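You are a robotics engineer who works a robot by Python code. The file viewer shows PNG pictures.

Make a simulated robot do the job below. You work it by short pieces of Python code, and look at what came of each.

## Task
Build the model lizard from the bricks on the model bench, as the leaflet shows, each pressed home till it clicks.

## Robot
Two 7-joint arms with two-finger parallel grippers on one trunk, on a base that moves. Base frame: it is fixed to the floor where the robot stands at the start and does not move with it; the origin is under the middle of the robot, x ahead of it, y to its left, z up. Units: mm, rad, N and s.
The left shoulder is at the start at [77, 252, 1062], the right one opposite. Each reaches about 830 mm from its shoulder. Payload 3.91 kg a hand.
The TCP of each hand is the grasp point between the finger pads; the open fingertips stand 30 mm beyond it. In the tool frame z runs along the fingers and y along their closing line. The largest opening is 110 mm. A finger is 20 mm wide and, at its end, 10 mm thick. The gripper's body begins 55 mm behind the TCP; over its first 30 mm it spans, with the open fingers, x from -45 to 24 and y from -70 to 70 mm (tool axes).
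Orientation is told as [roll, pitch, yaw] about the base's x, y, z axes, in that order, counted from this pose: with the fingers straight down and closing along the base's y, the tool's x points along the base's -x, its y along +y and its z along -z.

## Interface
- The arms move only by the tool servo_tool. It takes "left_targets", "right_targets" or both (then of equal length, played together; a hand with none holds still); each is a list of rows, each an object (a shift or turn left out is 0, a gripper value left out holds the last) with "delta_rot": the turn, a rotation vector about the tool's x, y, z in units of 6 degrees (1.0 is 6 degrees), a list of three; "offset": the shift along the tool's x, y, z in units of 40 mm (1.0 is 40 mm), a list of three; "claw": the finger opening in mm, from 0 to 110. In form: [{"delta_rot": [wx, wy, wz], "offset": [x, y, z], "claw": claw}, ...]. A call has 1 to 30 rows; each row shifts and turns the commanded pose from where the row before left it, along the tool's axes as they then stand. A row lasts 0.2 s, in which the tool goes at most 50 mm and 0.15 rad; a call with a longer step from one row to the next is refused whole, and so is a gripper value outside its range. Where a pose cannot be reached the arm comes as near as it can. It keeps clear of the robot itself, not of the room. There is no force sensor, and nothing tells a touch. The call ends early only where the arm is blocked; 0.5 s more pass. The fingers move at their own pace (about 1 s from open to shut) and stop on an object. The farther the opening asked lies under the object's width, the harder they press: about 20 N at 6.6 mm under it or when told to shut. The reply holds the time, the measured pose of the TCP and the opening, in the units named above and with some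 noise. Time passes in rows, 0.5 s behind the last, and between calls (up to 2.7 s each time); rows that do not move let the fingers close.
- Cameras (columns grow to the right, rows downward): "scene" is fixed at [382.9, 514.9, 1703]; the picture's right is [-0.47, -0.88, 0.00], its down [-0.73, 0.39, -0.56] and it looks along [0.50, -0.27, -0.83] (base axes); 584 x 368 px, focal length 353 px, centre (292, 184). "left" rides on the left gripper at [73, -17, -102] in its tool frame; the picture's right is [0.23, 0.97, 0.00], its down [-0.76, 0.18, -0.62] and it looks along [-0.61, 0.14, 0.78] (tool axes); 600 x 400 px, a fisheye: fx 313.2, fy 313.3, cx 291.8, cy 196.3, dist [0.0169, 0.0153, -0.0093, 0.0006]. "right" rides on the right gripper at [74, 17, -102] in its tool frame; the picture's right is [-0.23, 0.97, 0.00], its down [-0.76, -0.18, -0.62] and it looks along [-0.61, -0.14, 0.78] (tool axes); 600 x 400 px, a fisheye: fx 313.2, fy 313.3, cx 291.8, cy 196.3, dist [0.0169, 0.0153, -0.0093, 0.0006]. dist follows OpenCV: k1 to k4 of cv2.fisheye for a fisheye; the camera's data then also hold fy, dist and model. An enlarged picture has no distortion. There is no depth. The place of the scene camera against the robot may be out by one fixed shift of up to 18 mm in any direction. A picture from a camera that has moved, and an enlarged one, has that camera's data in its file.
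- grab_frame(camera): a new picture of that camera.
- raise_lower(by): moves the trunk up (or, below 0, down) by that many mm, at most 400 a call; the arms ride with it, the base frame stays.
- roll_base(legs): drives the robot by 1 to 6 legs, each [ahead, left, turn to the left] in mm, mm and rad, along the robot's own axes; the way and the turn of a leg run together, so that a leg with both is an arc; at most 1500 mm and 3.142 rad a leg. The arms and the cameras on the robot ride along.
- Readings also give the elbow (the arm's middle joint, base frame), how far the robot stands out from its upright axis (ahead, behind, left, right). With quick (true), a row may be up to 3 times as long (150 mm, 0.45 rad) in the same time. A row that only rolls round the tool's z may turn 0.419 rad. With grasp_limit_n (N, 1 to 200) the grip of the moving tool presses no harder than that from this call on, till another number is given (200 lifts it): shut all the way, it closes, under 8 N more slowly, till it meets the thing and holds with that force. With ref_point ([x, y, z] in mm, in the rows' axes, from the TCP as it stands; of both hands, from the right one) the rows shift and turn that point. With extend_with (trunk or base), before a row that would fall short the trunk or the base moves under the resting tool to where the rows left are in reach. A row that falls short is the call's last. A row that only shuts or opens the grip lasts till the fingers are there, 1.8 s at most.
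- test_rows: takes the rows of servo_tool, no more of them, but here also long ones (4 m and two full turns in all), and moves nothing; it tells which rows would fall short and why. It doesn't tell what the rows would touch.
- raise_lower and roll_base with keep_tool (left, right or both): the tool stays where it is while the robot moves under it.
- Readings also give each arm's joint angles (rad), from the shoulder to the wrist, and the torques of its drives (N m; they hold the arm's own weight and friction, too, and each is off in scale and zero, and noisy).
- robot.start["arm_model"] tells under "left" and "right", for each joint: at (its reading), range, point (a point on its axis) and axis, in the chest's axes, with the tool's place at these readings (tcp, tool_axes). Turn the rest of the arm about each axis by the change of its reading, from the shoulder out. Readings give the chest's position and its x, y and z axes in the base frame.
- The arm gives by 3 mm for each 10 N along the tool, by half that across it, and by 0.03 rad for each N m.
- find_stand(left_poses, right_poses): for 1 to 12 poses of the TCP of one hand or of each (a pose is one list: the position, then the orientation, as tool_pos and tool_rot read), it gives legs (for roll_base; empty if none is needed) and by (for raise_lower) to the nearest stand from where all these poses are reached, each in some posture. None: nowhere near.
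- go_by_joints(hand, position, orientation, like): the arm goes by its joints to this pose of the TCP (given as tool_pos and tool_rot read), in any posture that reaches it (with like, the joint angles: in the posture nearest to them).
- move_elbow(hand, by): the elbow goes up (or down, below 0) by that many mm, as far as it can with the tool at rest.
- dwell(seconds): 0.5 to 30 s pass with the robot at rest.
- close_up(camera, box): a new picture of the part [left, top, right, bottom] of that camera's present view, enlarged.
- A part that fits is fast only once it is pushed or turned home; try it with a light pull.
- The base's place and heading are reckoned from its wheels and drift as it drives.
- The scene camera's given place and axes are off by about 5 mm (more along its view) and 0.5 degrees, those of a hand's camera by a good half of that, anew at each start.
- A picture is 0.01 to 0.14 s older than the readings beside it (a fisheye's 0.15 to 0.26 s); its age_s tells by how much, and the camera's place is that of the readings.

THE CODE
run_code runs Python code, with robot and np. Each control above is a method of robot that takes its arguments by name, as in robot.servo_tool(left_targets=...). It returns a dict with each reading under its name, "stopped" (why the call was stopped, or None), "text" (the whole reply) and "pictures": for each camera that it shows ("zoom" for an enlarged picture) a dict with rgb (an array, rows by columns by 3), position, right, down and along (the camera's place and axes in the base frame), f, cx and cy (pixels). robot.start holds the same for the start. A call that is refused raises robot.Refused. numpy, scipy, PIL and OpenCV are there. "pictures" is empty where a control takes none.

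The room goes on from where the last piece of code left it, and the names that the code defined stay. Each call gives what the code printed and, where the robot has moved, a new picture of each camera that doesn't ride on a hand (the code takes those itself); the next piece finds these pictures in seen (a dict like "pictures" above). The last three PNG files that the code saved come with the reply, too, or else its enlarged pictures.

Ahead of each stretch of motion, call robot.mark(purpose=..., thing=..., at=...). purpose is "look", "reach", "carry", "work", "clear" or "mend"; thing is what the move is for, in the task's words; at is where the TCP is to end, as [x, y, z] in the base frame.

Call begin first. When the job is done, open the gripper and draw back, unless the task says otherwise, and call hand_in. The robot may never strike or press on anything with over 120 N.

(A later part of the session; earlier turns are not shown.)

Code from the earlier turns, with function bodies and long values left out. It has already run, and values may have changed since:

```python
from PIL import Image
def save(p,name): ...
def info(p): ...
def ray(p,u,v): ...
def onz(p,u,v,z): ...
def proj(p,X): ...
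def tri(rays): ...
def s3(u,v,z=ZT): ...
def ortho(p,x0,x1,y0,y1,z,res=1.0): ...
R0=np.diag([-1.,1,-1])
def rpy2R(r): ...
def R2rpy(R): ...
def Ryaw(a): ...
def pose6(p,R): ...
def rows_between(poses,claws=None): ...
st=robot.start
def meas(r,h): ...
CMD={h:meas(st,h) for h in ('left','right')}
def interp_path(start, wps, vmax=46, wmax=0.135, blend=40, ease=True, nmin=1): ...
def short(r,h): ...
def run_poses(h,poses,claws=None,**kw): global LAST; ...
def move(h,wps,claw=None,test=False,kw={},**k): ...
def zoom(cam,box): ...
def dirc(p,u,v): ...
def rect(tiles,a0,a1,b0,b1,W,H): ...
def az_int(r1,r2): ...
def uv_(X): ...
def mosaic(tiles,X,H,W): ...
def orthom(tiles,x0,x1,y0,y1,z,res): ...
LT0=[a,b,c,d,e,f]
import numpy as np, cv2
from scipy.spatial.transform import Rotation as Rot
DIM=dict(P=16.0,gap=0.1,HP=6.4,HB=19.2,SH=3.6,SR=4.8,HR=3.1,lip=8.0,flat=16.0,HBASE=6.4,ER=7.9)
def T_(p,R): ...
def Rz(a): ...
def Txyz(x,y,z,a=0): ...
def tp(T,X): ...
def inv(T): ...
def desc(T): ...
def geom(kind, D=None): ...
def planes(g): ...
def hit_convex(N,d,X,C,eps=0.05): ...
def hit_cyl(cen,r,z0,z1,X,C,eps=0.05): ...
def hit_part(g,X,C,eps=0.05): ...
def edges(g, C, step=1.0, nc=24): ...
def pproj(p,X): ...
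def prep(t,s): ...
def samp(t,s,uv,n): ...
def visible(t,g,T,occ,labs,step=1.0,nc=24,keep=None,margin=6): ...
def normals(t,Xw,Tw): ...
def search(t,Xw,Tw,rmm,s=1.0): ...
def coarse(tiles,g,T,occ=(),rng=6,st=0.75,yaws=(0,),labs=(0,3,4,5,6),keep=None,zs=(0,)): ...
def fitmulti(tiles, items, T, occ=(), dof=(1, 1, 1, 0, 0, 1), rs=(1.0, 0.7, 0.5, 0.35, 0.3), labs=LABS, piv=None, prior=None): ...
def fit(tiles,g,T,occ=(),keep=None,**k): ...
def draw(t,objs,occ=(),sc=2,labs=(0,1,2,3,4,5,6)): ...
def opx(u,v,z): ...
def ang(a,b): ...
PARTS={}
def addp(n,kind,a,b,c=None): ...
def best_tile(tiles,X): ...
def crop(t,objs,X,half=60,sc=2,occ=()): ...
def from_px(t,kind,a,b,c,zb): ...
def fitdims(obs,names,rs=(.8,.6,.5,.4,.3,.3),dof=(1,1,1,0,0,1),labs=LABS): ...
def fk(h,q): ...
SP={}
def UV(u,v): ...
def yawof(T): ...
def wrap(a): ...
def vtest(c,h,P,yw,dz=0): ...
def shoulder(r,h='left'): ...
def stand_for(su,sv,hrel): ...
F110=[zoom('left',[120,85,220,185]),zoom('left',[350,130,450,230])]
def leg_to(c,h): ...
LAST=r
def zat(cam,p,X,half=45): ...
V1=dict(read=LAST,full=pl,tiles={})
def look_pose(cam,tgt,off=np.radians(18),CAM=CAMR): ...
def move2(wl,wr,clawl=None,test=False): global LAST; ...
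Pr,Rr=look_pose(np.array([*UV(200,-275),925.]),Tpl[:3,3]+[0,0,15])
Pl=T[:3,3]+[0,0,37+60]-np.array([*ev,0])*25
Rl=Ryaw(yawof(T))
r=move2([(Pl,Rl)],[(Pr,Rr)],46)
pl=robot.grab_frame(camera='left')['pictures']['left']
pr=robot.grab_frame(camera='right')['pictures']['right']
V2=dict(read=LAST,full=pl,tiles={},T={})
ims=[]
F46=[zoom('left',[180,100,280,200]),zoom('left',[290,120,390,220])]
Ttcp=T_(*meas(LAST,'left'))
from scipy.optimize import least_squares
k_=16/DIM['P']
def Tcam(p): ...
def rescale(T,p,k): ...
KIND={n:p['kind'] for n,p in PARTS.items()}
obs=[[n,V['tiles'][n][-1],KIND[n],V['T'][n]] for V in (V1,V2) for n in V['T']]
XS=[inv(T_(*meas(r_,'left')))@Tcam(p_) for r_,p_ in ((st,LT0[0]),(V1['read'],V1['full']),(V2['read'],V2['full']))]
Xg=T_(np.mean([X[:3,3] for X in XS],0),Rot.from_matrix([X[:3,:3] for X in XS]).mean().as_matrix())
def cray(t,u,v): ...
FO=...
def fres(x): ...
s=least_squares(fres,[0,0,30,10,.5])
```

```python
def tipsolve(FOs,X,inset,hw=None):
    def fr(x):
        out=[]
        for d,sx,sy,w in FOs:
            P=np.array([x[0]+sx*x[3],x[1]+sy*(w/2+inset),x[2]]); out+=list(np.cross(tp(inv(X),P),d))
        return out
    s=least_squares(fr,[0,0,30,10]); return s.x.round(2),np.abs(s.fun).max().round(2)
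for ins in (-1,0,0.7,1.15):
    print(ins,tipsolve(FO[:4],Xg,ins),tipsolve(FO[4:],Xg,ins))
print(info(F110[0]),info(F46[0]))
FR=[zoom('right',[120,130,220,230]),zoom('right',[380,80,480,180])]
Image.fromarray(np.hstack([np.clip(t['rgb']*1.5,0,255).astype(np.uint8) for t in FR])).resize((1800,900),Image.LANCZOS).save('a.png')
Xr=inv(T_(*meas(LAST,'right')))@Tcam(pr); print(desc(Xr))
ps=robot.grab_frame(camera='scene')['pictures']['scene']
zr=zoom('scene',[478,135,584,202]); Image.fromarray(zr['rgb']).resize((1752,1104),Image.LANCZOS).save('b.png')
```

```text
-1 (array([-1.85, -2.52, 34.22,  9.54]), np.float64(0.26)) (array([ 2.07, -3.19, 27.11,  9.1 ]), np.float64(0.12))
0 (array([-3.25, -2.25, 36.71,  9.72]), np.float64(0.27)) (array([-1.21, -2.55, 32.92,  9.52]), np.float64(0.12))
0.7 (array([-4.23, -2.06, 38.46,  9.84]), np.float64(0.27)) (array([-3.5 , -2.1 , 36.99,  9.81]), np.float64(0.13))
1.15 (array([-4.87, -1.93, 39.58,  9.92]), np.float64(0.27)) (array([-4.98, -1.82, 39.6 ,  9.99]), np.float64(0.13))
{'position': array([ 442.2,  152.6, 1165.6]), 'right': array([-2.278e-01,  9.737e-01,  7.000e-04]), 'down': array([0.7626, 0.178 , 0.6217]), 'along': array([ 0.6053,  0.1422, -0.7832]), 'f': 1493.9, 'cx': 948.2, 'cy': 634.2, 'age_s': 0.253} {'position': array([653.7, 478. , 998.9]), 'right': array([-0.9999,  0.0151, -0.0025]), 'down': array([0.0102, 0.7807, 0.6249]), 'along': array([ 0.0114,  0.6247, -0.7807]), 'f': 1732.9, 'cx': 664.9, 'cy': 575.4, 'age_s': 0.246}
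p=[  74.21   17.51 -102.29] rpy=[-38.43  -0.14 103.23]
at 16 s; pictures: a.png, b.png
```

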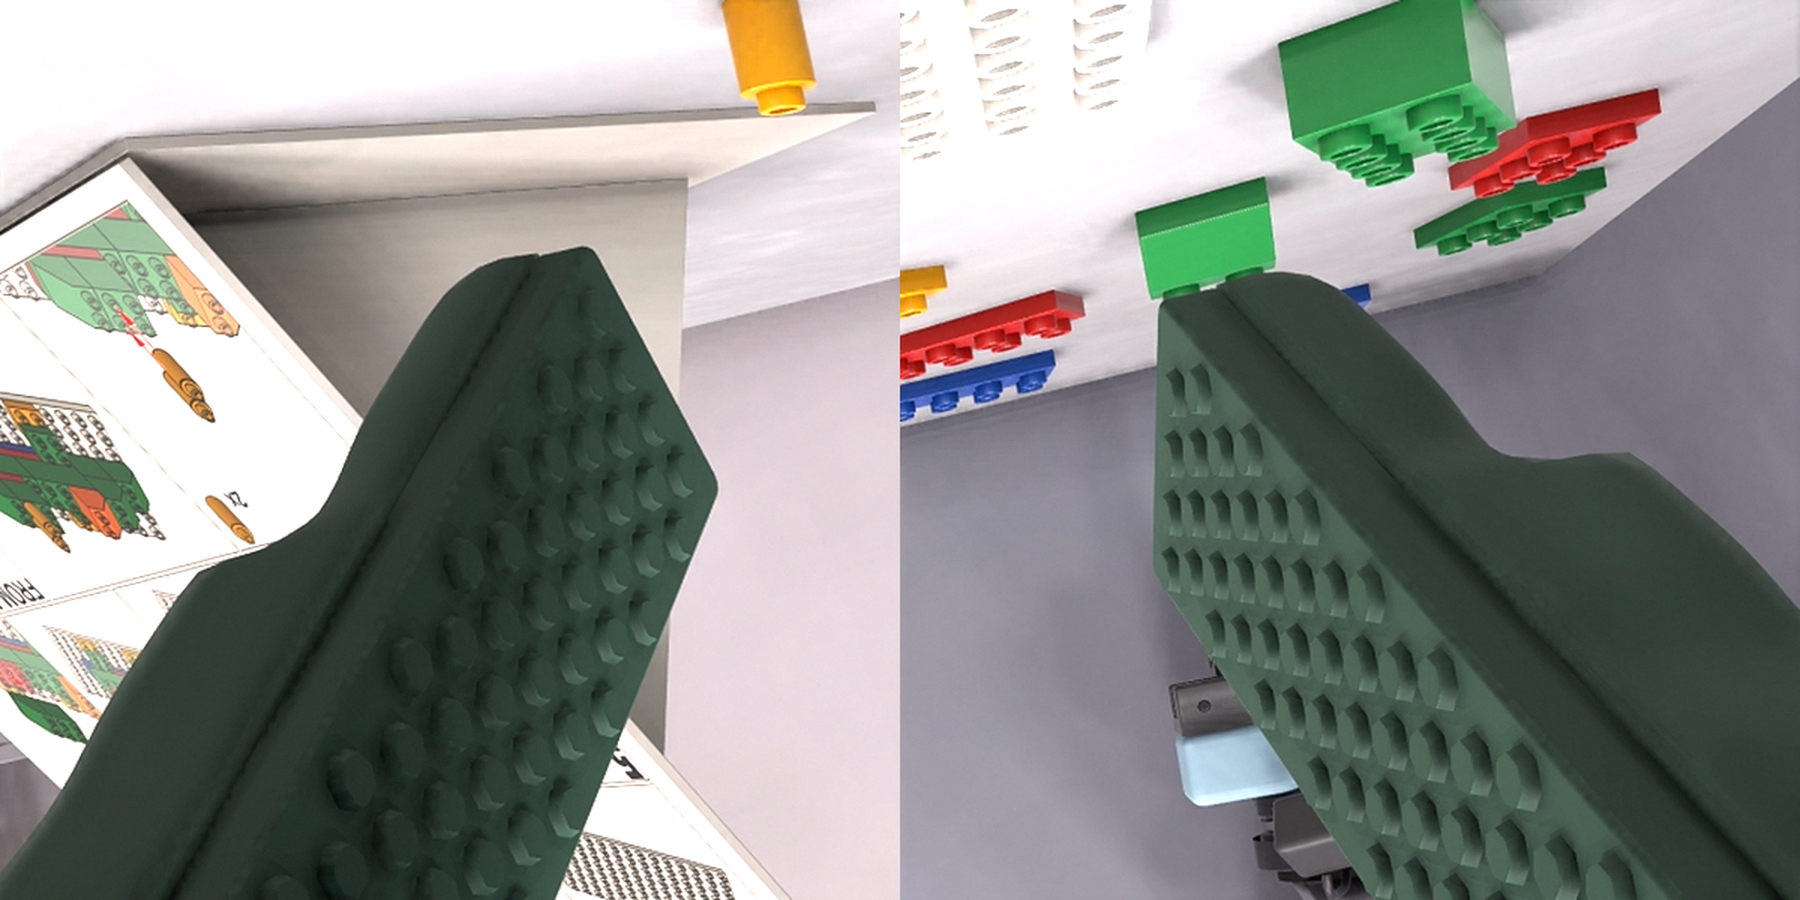

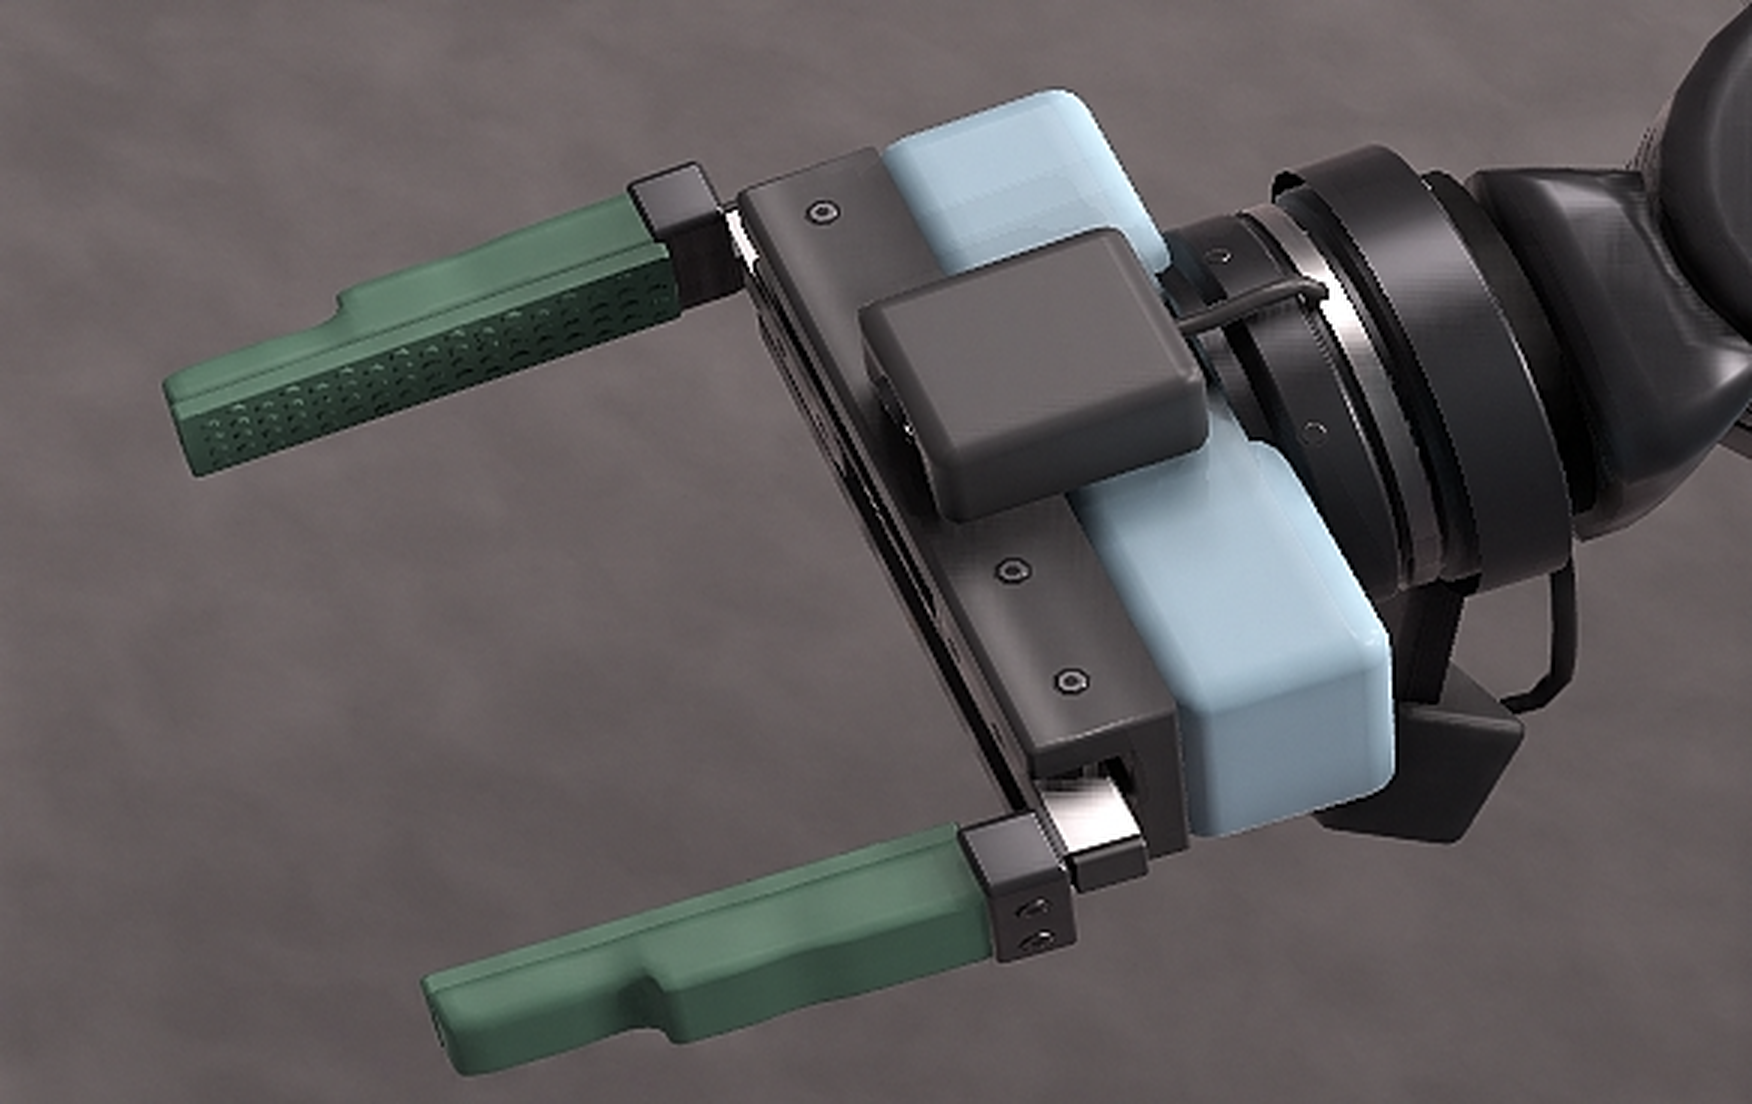

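```python
DIM.update(HP=6.2,HB=19.0,SH=4.4,SR=4.65,HR=2.95,lip=6.8,flat=16.0,HBASE=5.6,ER=7.7,gap=0.25)
gB=geom(('base',14,8))
T6,q=fit(V1['tiles']['plate'],gB,V1['T']['plate'],dof=(1,)*6,rs=(.7,.5,.35,.3),labs=(0,4,5,6)); print(desc(T6),q)
n1=Tcam(V1['full'])[:3,:3].T@T6[:3,2]; Tt1=Tcam(V1['full'])@inv(Xg)
def mkD(x): return T_(x[:3],Rot.from_rotvec(x[3:6]).as_matrix())
def res(x):
    X=Xg@mkD(x); out=[]
    for d,sx,sy,w in FO: out+=list(np.cross(tp(inv(X),[sx*10,sy*(w/2+x[6]),30]),d)/0.2)
    out+=list((Tt1[:3,:3]@X[:3,:3]@n1)[:2]/0.001)
    return out+list(x[3:6]/0.006)
s=least_squares(res,np.zeros(7)); print(s.x.round(4),np.degrees(s.x[3:6]).round(2),np.round(s.fun,1))
DL={'left':mkD(s.x)}; XG={'left':Xg}; print('true mount',desc(Xg@DL['left']))
XG['right']=T_((Xr[:3,3]+[73.5,18.6,-102.3])/2,Xr[:3,:3])
FOr=[(cray(FR[0],587,243),1,-1,110.1),(cray(FR[0],721,488),-1,-1,110.1),(cray(FR[1],259,299),1,1,110.1),(cray(FR[1],253,569),-1,1,110.1)]
tr=tipsolve(FOr,XG['right'],s.x[6]); print('right tips',tr)
DL['right']=inv(XG['right'])@T_(XG['right'][:3,3]-(tr[0][:3]-[0,0,30]),XG['right'][:3,:3])
def corr(p,cam):
    p=dict(p); Tg=Tcam(p); T=Tg@DL[cam]; p['given']=Tg; p['tool']=Tg@inv(XG[cam])
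    p['position']=T[:3,3]; p['right'],p['down'],p['along']=T[:3,0],T[:3,1],T[:3,2]; return p
def grab(cam): return corr(robot.grab_frame(camera=cam)['pictures'][cam],cam)
def shot(cam,full,X,half): return corr(zat(cam,full,X,half),cam)
def recal(T,p,cam='left'): return Tcam(p)@DL[cam]@inv(Tcam(p))@T
def flat(T): return Txyz(*T[:3,3],yawof(T))
Tpl=recal(T6,V1['full']); print('plate',desc(Tpl))
for V in (V1,V2):
    for n in V['T']:
        if n not in('plate',) and not (V is V2 and n in('y3','gp2')):
            o=[o for o in obs if o[0]==n and o[1] is V['tiles'][n][-1]][0]; T=flat(recal(o[3],V['full'])); PARTS[n]['T']=T; print(n,desc(T))
fr=grab('right'); rt=[shot('right',fr,tp(Tpl,[x,0,8]),50) for x in (-60,60)]
Tr=coarse(rt,gB,flat(Tpl),rng=7,st=1,zs=(-6,-4,-2,0,2,4,6),labs=(0,2,3,4,5,6)); Tr,q=fit(rt,gB,Tr,dof=(1,)*6,rs=(1.5,1,1,.7,.5,.35,.3)); print('right cam plate',desc(Tr),q)
Image.fromarray(np.hstack([draw(t,[(gB,Tr,(255,0,0))],sc=1.5) for t in rt])[::-1,::-1]).save('a.png')
```

```text
p=[703.87  -5.88 812.1 ] rpy=[  0.02  -0.18 -13.51] {'n': 4771, 'inl': 0.95, 'rms': 0.076}
[ 2.6188e+00  3.1457e+00 -1.0563e+01  3.1000e-03  2.6000e-03 -3.6000e-03
  1.2861e+00] [ 0.18  0.15 -0.21] [ 0.2 -0.3 -0.   0.4 -0.1  0.1 -0.3 -0.5  0.   0.2  0.5 -0.  -0.6  0.4
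 -0.  -0.3  0.4  0.1  0.4 -0.5 -0.1 -0.1  0.   0.5  0.4 -0.6]
true mount p=[  78.81  -15.61 -110.88] rpy=[-38.46  -0.08  76.6 ]
right tips (array([ 3.08,  3.53, 28.67,  9.83]), np.float64(0.4))
plate p=[699.41  -1.88 822.03] rpy=[-0.000e+00 -1.000e-02 -1.325e+01]
os p=[703.69 106.89 821.33] rpy=[  0.     0.   -25.21]
y4 p=[711.6  243.58 821.54] rpy=[  0.     0.   -52.03]
y1 p=[816.95 171.69 820.92] rpy=[ 0.    0.   -2.49]
red24 p=[714.49 359.28 821.92] rpy=[0.   0.   2.51]
gs1 p=[870.57 264.81 820.88] rpy=[ 0.    0.   13.28]
g22a p=[866.68 333.7  821.3 ] rpy=[  0.     0.   -26.73]
gs2 p=[809.42 377.69 821.41] rpy=[   0.      0.   -136.38]
gp1 p=[982.05 297.54 821.22] rpy=[ 0.    0.   21.64]
g22b p=[1067.75  318.05  820.81] rpy=[  0.     0.   -20.71]
y2 p=[924.45 407.53 820.16] rpy=[  0.     0.   -24.21]
y3 p=[848.82 444.99 820.6 ] rpy=[ 0.    0.   10.63]
eye1 p=[949.07  81.37 819.35] rpy=[0.   0.   0.05]
eye2 p=[908.06 -18.18 820.38] rpy=[0.   0.   0.05]
blue1 p=[650.33 564.14 822.  ] rpy=[ 0.    0.   75.94]
blue2 p=[753.29 483.89 822.87] rpy=[  0.     0.   -19.13]
right cam plate p=[701.73  -4.18 817.79] rpy=[ -0.55  -0.18 -13.23] {'n': 5568, 'inl': 0.77, 'rms': 0.103}
at 16 s; pictures: a.png
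```

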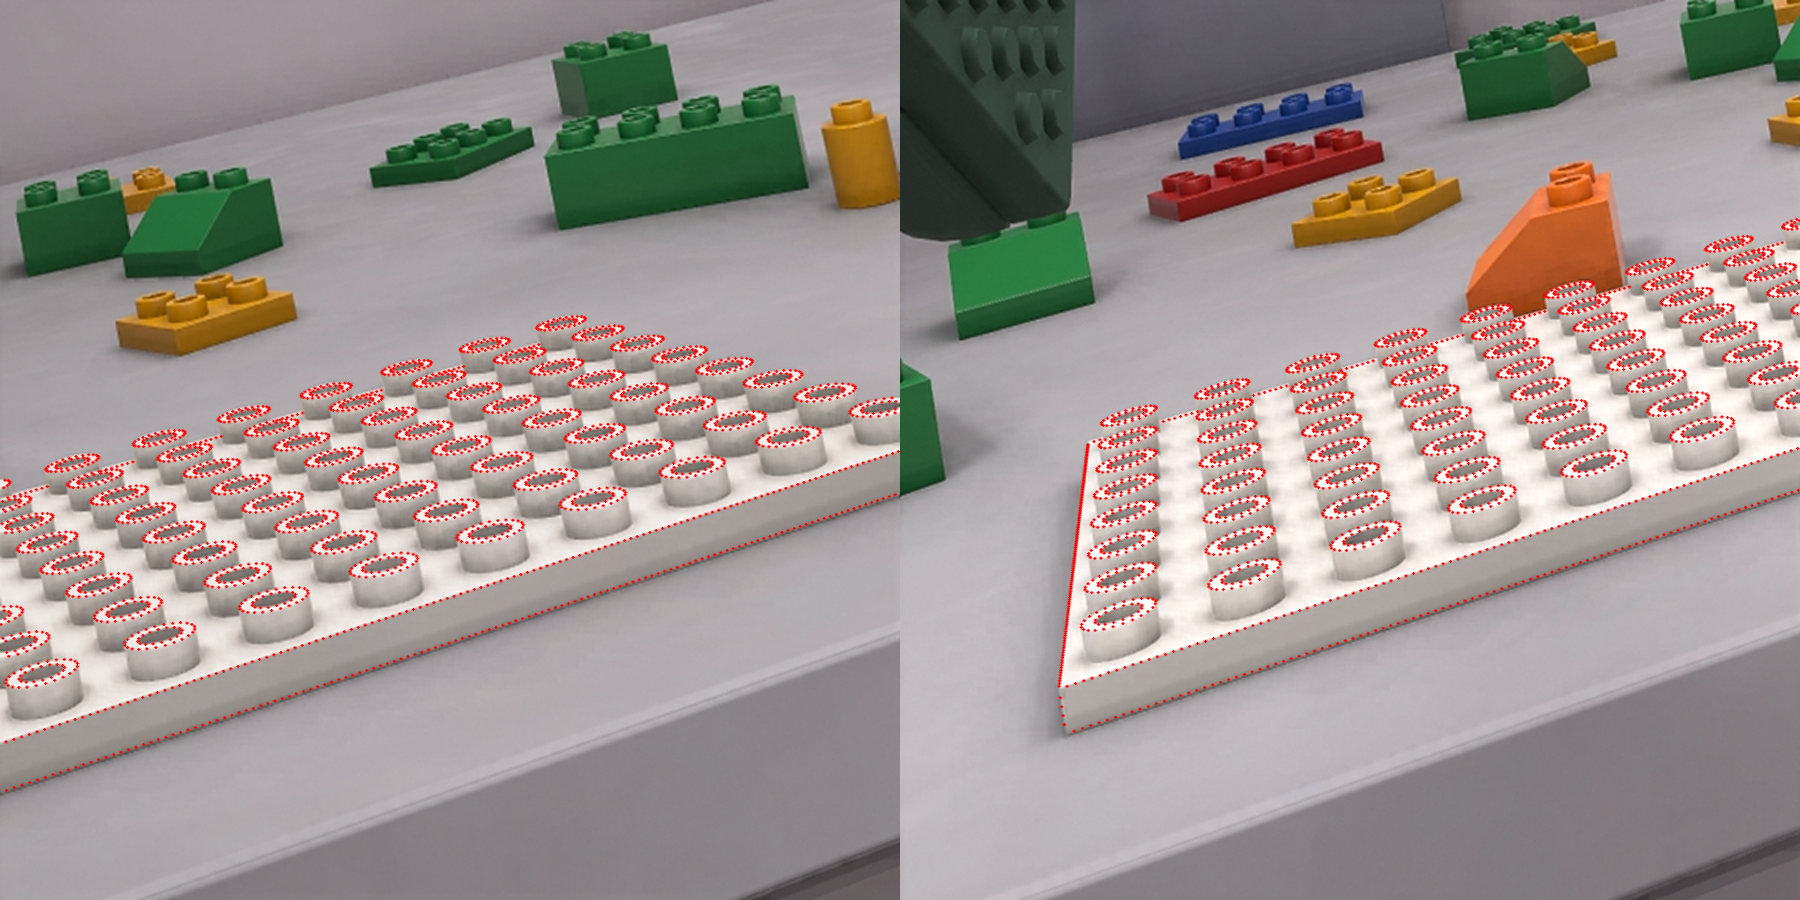

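```python
# turn the right camera's data so that it sees the plate where the left camera does
Cr=Tcam(fr); DL['right']=DL['right']@inv(Cr)@flat(Tpl)@inv(Tr)@Cr
fr=grab('right'); obsR=[]
PARTS['g24b']['T'][:3,3]=[571,150,821.5]; PARTS['gp4']['T'][:3,3]=[488,72,821.5]
for n in ('g24a','gs3','red23','gp3','gp2'):
    pass
A_=np.array([SP[n][:2,3] for n in ('os','y4','y1','red24','gs1','g22a','gs2','gp1','y2','y3','blue1','blue2','g22b')]); B_=np.array([PARTS[n]['T'][:2,3] for n in ('os','y4','y1','red24','gs1','g22a','gs2','gp1','y2','y3','blue1','blue2','g22b')])
M=np.linalg.lstsq(np.c_[A_,np.ones(len(A_))],B_,rcond=None)[0]; print(np.round(np.c_[A_,np.ones(len(A_))]@M-B_,1).T)
for n in ('g24a','gs3','red23','gp3','gp2'):
    PARTS[n]['T']=Txyz(*(np.r_[SP[n][:2,3],1]@M),821.5,yawof(SP[n])-np.radians(.4)); print(n,desc(PARTS[n]['T']))
ims=[]
for n in ('os','y1','y4','g24b','gp4','eye2','g24a','gs1','eye1'):
    g=geom(KIND[n]); T=PARTS[n]['T'].copy(); T[2,3]=821.6; t=shot('right',fr,T[:3,3]+[0,0,10],40)
    occ=[(gB,Tpl)]
    T=coarse([t],g,T,occ,rng=8,st=1,labs=(0,1,2,3,4)); T,q=fit([t],g,T,occ,dof=(1,1,1,0,0,int(g['t']!='round')),rs=(1.5,1,1,.7,.5,.35,.3)); print(n,desc(T),q); obsR.append([n,t,KIND[n],T,occ])
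for x in (-70,0,70): obsR.append(['plate',shot('right',fr,tp(Tpl,[x,-40,8]),40),KIND['plate'],flat(Tpl)])
obsA=obsR+[[o[0],o[1],o[2],o[3].copy()] for o in obs if o[0] in('blue1','blue2','os','y1','y4','plate','gs1','gp1')]
fitdims(obsA,['gap','HP','HB','SH','SR','HR','lip','flat','ER','HBASE'],labs=(0,1,2,3,4,5,6,7),rs=(.6,.5,.4,.3,.3,.25))
ims=[crop(o[1],[(geom(o[2]),o[3],(255,0,255))],o[3][:3,3]+[0,0,10],150,2)[::-1,::-1] for o in obsR[:6]]
Image.fromarray(np.vstack([np.hstack(ims[:3]),np.hstack(ims[3:])])).save('a.png')
```

```text
[[ 0.1 -0.3  0.3 -0.6  0.2  0.2 -0.3  1.  -0.9 -1.   2.5 -1.8  0.6]
 [-0.1 -0.2 -0.1  0.3 -0.   0.2  0.   0.4 -0.9 -0.9  0.2  0.5  0.5]]
g24a p=[948.56 147.7  821.5 ] rpy=[  0.     0.   -44.38]
gs3 p=[627.13 272.9  821.5 ] rpy=[ 0.    0.   80.79]
red23 p=[547.88 317.42 821.5 ] rpy=[ 0.    0.   63.15]
gp3 p=[564.56 422.69 821.5 ] rpy=[ 0.    0.   54.86]
gp2 p=[863.64 515.2  821.5 ] rpy=[  0.     0.   -54.06]
os p=[703.33 106.35 821.6 ] rpy=[  0.     0.   -24.95] {'n': 282, 'inl': 0.68, 'rms': 0.098}
y1 p=[819.26 176.58 820.62] rpy=[ 0.    0.   -2.47] {'n': 319, 'inl': 0.75, 'rms': 0.093}
y4 p=[713.14 249.61 820.76] rpy=[  0.     0.   -51.99] {'n': 317, 'inl': 0.74, 'rms': 0.092}
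g24b p=[568.28 152.78 821.58] rpy=[ 0.    0.   93.32] {'n': 596, 'inl': 0.72, 'rms': 0.097}
gp4 p=[487.55  74.46 821.44] rpy=[  0.     0.   102.24] {'n': 473, 'inl': 0.75, 'rms': 0.1}
eye2 p=[911.2  -14.44 820.5 ] rpy=[0.   0.   0.05] {'n': 135, 'inl': 0.86, 'rms': 0.093}
g24a p=[948.6  149.   821.18] rpy=[  0.    0.  -44.4] {'n': 601, 'inl': 0.55, 'rms': 0.1}
gs1 p=[871.86 267.41 821.25] rpy=[ 0.    0.   13.72] {'n': 313, 'inl': 0.71, 'rms': 0.086}
eye1 p=[951.72  85.77 820.38] rpy=[0.   0.   0.05] {'n': 136, 'inl': 0.72, 'rms': 0.091}
{'P': 16.0, 'gap': 0.26, 'HP': 6.11, 'HB': 19.0, 'SH': 4.18, 'SR': 4.61, 'HR': 2.89, 'lip': 6.82, 'flat': 16.02, 'HBASE': 5.8, 'ER': 7.61}
{0: 0.74, 1: 0.77, 2: 0.83, 3: 0.55, 4: 0.62, 5: 0.74, 6: 0.86, 7: 0.65}
at 16 s; pictures: a.png
```

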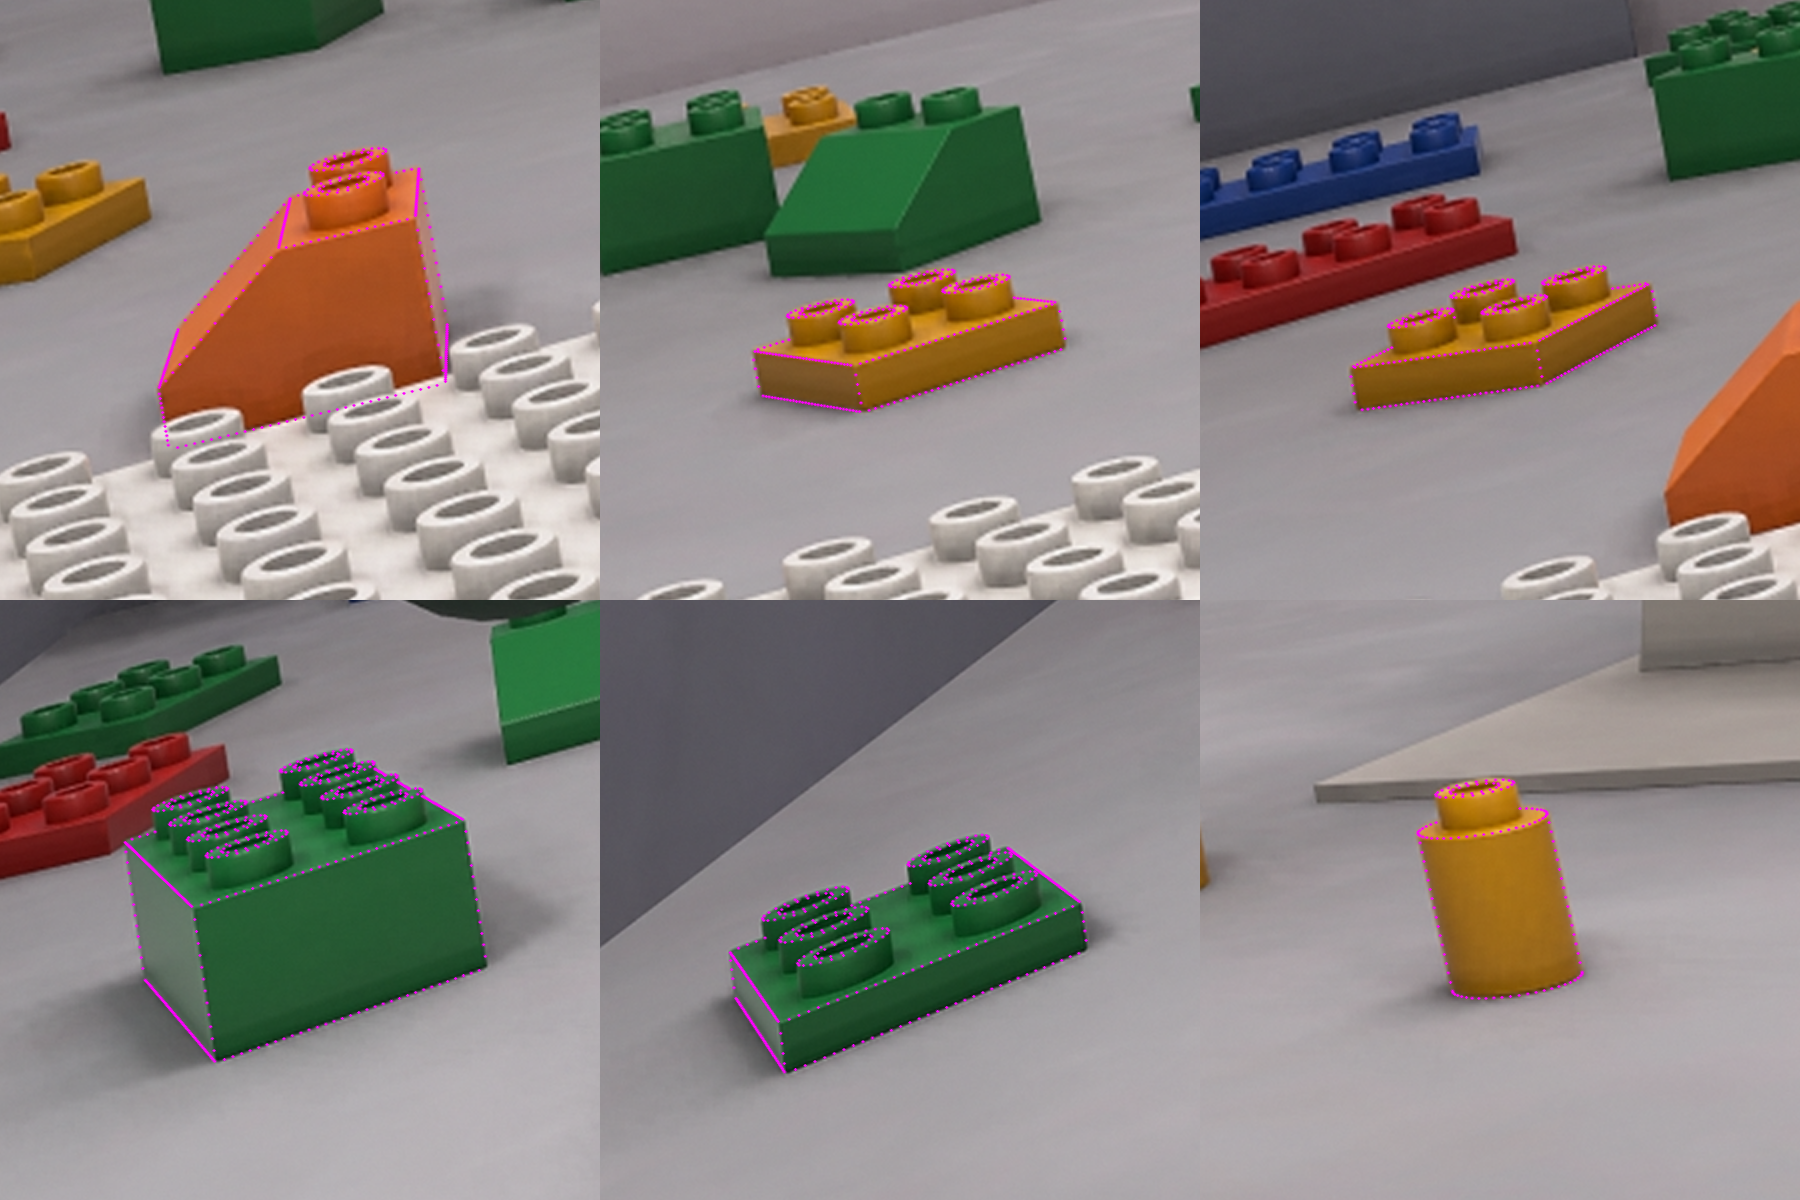

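```python
gB=geom(KIND['plate']); G={n:geom(k) for n,k in KIND.items()}
Tpl=flat(Tpl); Tpl[2,3]-=0.0
def boxocc(Tt,lo,hi):
    N=np.vstack([np.eye(3),-np.eye(3)]); d=np.r_[hi,-np.array(lo,float)]; Ti=inv(Tt)
    return lambda Xw,Cw: hit_convex(N,d,tp(Ti,Xw),tp(Ti,Cw),0)
def fingers(Tt,w,m=0.8):
    o=[]
    for s in (-1,1):
        for (y0,y1,z1) in ((w/2-0.2,w/2+11+m,30+m),(w/2-0.2,w/2+17+m,6)):
            a,b=sorted((s*y0,s*y1)); o.append(boxocc(Tt,[-10-m,a,-60],[10+m,b,z1]))
    o.append(boxocc(Tt,[-45,-75,-90],[25,75,-54])); return o
def toolpose(): 
    f=grab('left'); return f,f['tool']
def see_part(n,f,half=None,rng=5,dof=None,T0=None,occ=(),zs=(0,),yaws=(0,),show=None,rs=(1.2,1,.7,.5,.35,.3)):
    g=G[n]; T0=PARTS[n]['T'] if T0 is None else T0; X=tp(T0,[0,0,g['H']*.7])
    if half is None: half=float(np.clip(330*(np.hypot(g['hx'],g['hy'])+12)/np.linalg.norm(X-f['position']),35,130))
    t=shot('left',f,X,half); oc=fingers(f['tool'],LAST['left_gripper_width'])+list(occ)
    if dof is None: dof=(1,1,1,0,0,int(g['t']!='round'))
    T=coarse([t],g,T0,oc,rng=rng,st=0.6,zs=zs,yaws=yaws) if rng else T0
    T,q=fit([t],g,T,oc,dof=dof,rs=rs)
    if show: Image.fromarray(draw(t,[(g,T,(255,0,255))],oc,sc=1.5)[::-1,::-1]).save(show)
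    return T,q,t
def cmd_for(Tgoal,Tnow,h='left'):
    p,R=CMD[h]; return p+Tgoal[:3,3]-Tnow[:3,3], Tgoal[:3,:3]@Tnow[:3,:3].T@R
def grip_rel(dx,ztip,a=0): return T_([dx,0,ztip+30],Ryaw(a))   # tool in the part's frame
f,Tt=toolpose(); print(desc(Tt),CMD['left'][0],LAST['left_tool_pos'])
T,q,t=see_part('blue1',f); print(desc(T),q); PARTS['blue1']['T']=T
print('bench back edge v',[uv_(onz(f,*q_,822)) for q_ in [(160,187),(320,216)]],uv_(T[:3,3]))
Tg=T@grip_rel(0,DIM['HP']+0.9)
p,R=cmd_for(Tg,Tt)
robot.mark(purpose='reach',thing='blue 2x4 plate',at=[float(x) for x in p])
r=move('left',[(p+[0,0,14],R),(p,R)],claw=40,vmax=22,blend=8); print(p,uv_(r['left_elbow']))
f,Tt=toolpose(); T,q,t=see_part('blue1',f,rng=2,show='a.png'); print(desc(T),q); print('tool in part',desc(inv(T)@Tt@T_([0,0,30],R0)))
```

```text
p=[655.07 554.21 898.29] rpy=[-1.7994e+02  5.0000e-02 -1.0401e+02] [656.20015525 553.25467868 897.6       ] [654.2, 553.6, 898.7]
p=[650.41 564.28 821.56] rpy=[ 0.    0.   75.92] {'n': 620, 'inl': 0.88, 'rms': 0.069}
bench back edge v [array([190., 726.]), array([ 59., 725.])] [ 97. 653.]
t=17.7 left pos=[651.7, 562.3, 857.3] rot=[0.001, -0.001, 1.325] w=40.0 elbow=[413.2, 590.8, 1237.2] stopped=None
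[651.53933428 563.32361334 857.88230067] [-139.  623.]
p=[653.27 565.18 821.85] rpy=[ 0.    0.   77.67] {'n': 549, 'inl': 0.01, 'rms': 0.087}
tool in part p=[-1.78  2.73  6.29] rpy=[ 0.   -0.08 -1.63]
at 18 s; pictures: scene, a.png
```

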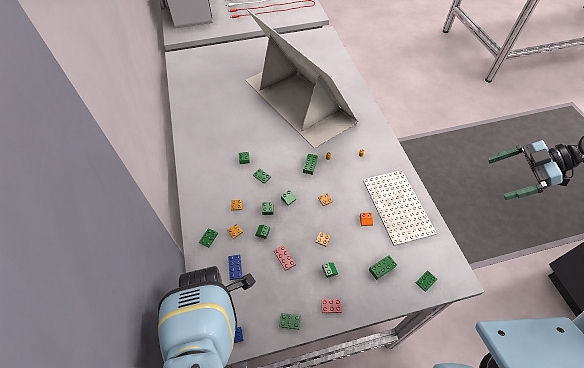

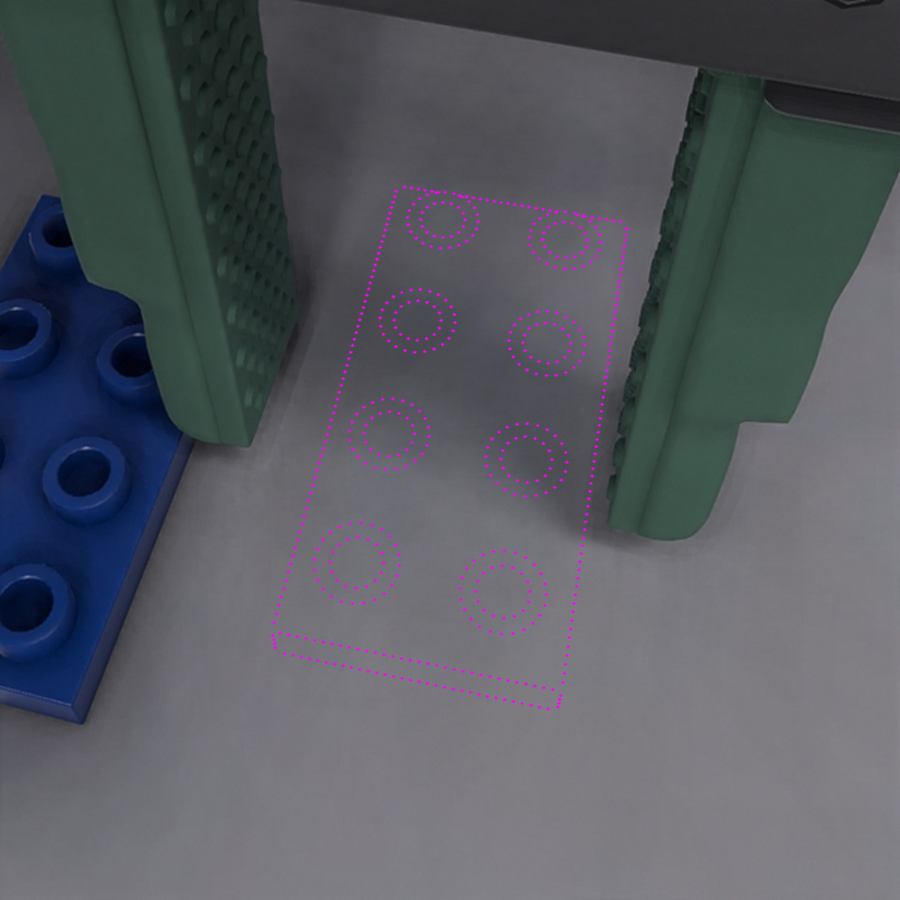

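```python
print(LAST['text'])
f=grab('left'); save(f,'l.png')
t=corr(zoom('left',[200,30,520,350]),'left'); Image.fromarray(t['rgb'][::-1,::-1]).resize((1000,1000)).save('a.png')
zs=zoom('scene',[130,240,330,366]); 
fr=grab('right'); t2=shot('right',fr,[640,560,840],45)
im=np.zeros((1200,1168+0,3),np.uint8); im[:368,:584]=zs['rgb']; im[:368,584:]=cv2.resize(np.asarray(ps['rgb'])[240:366,130:330],(584,368),interpolation=cv2.INTER_CUBIC); im[400:1000,:600]=t2['rgb'][::-1,::-1]
Image.fromarray(im).save('b.png')
```

```text
time: 17.7
left_tool_pos: [651.7, 562.3, 857.3]
left_tool_rot: [0.001, -0.001, 1.325]
left_gripper_width: 40.0
left_joint angles: [1.276, 1.682, -1.761, 1.525, 1.676, -0.881, 1.573]
left_joint torques: [4.34, 8.83, 7.11, -2.03, 0.02, 0.24, 0.05]
left_elbow: [413.2, 590.8, 1237.2]
right_tool_pos: [598.5, -257.2, 932.2]
right_tool_rot: [-0.001, -0.988, 1.11]
right_gripper_width: 110.1
right_joint angles: [0.942, 0.365, -0.606, 1.206, 1.567, -1.314, -1.239]
right_joint torques: [11.82, 1.16, 4.49, 3.98, 1.05, 0.28, 0.01]
right_elbow: [221.5, -362.0, 1023.8]
left joints allow a turn about the tool's z of: [4.538, -1.396]
trunk travel left (down, up): [-495.0, 19.0]
robot x, y, heading: [150.2, 63.4, -0.447]
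stands out: [616.0, 280.0, 712.0, 432.0]
chest position: [149.6, 67.1, 1246.2]
chest axes: [[0.8823, -0.4219, -0.2085], [0.4314, 0.9022, 0.0001], [0.1881, -0.09, 0.978]]
at 18 s; pictures: l.png, a.png, b.png
```

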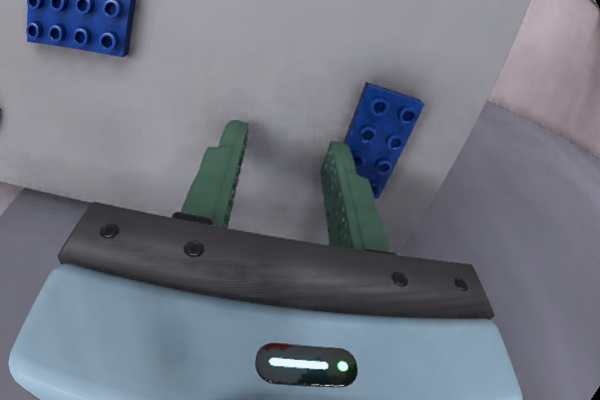

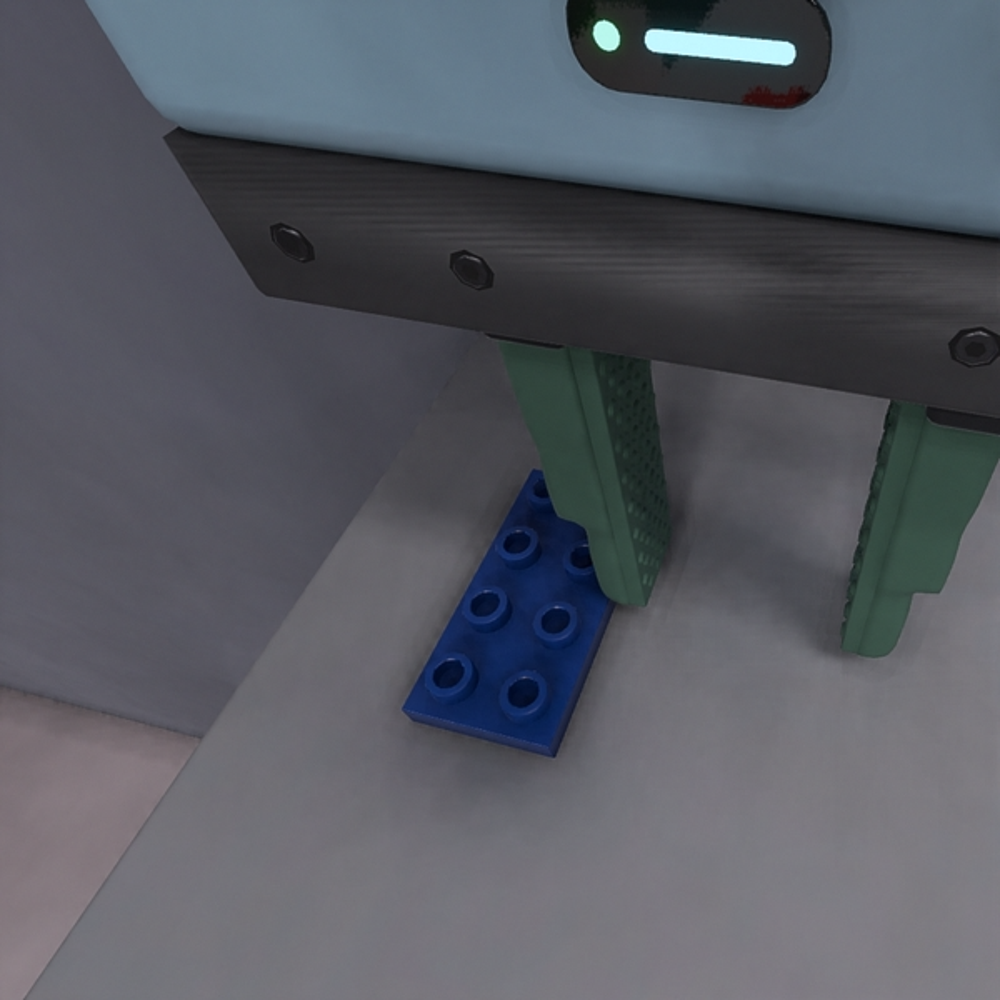

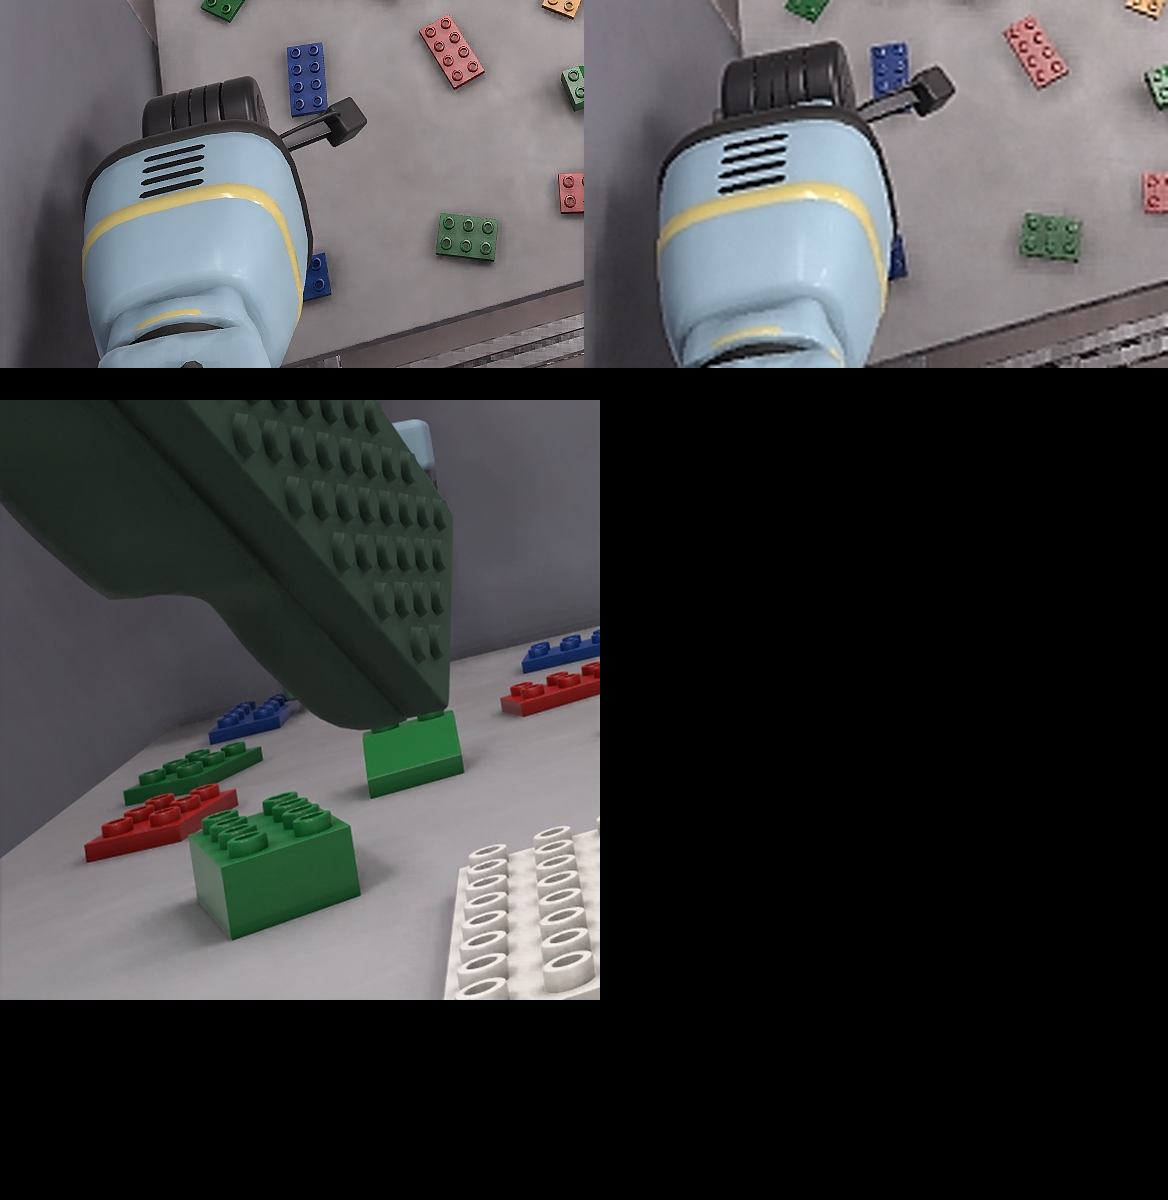

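```python
f,Tt=toolpose()
g=G['blue1']; z=821.6+g['H']+DIM['SH']
def up(u,v): return (599-(u*.6), 599-(v*.6))
A=onz(t,*up(450,675),z); B_=onz(t,*up(522,692),z); C_=onz(t,*up(517,543),z)
yw=np.arctan2(*(C_-A)[1::-1]); T0=Txyz(*((A+B_)/2+Rz(yw)@[24,0,0])[:2],821.6,yw); print(desc(T0))
T,q,t_=see_part('blue1',f,T0=T0,rng=3,yaws=np.radians([-2,0,2]),show='a.png'); print(desc(T),q,uv_(T[:3,3])); PARTS['blue1']['T']=T
print('tips in part',desc(inv(T)@Tt@T_([0,0,30],R0)))
T,q,t_=see_part('blue2',f,rng=3); print(desc(T),q)
```

```text
p=[603.65 564.12 821.6 ] rpy=[ 0.    0.   76.04]
p=[603.33 564.64 820.77] rpy=[ 0.    0.   75.54] {'n': 431, 'inl': 0.91, 'rms': 0.052} [ 52. 642.]
tips in part p=[ 11.11 -45.56   7.37] rpy=[ 0.   -0.08  0.49]
p=[752.93 484.65 821.6 ] rpy=[  0.     0.   -18.97] {'n': 610, 'inl': 0.88, 'rms': 0.069}
at 18 s; pictures: a.png
```

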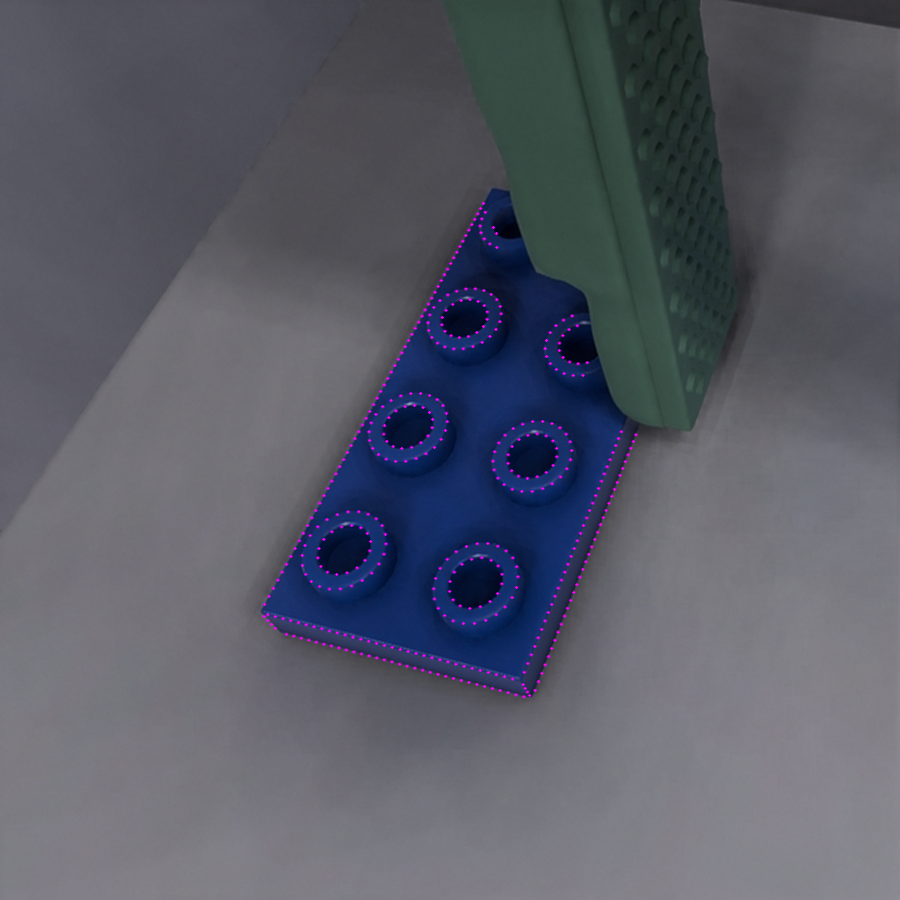

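```python
def move(h,wps,claw=None,test=False,kw={},hold=1,**k):
    poses=interp_path(CMD[h],wps,**k); poses=poses+[poses[-1]]*hold
    claws=None if claw is None else [claw]*len(poses)
    if test:
        t=robot.test_rows(**{h+'_targets':rows_between([CMD[h]]+poses[:30],None)})['text']; print(len(poses),t); return t
    return run_poses(h,poses,claws,**kw)
def tips_in(T,Tt): return inv(T)@Tt@T_([0,0,30],R0)
T=PARTS['blue1']['T']; Tg=T@grip_rel(0,DIM['HP']+0.9); p,R=cmd_for(Tg,Tt); p0,R0_=CMD['left']
robot.mark(purpose='mend',thing='blue 2x4 plate',at=[float(x) for x in p])
r=move('left',[(p0+[0,0,16],R0_),(p+[0,0,16],R),(p,R)],vmax=16,blend=6); print(p,uv_(r['left_elbow']))
f,Tt=toolpose(); T,q,t_=see_part('blue1',f,rng=2,show='a.png'); print(desc(T),q); print('tips in part',desc(tips_in(T,Tt))); print(desc(Tt))
```

```text
t=19.1 left pos=[604.2, 565.2, 857.7] rot=[0.002, 0.005, 1.317] w=40.0 elbow=[378.1, 601.6, 1255.9] stopped=None
[604.65349671 563.98230119 857.52386688] [-176.  625.]
p=[602.4  563.17 820.08] rpy=[ 0.    0.   75.48] {'n': 620, 'inl': 0.56, 'rms': 0.095}
tips in part p=[3.84 0.6  7.53] rpy=[0.13 0.44 0.08]
p=[602.91 567.24 857.6 ] rpy=[ 179.87   -0.44 -104.44]
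at 19 s; pictures: scene, a.png
```

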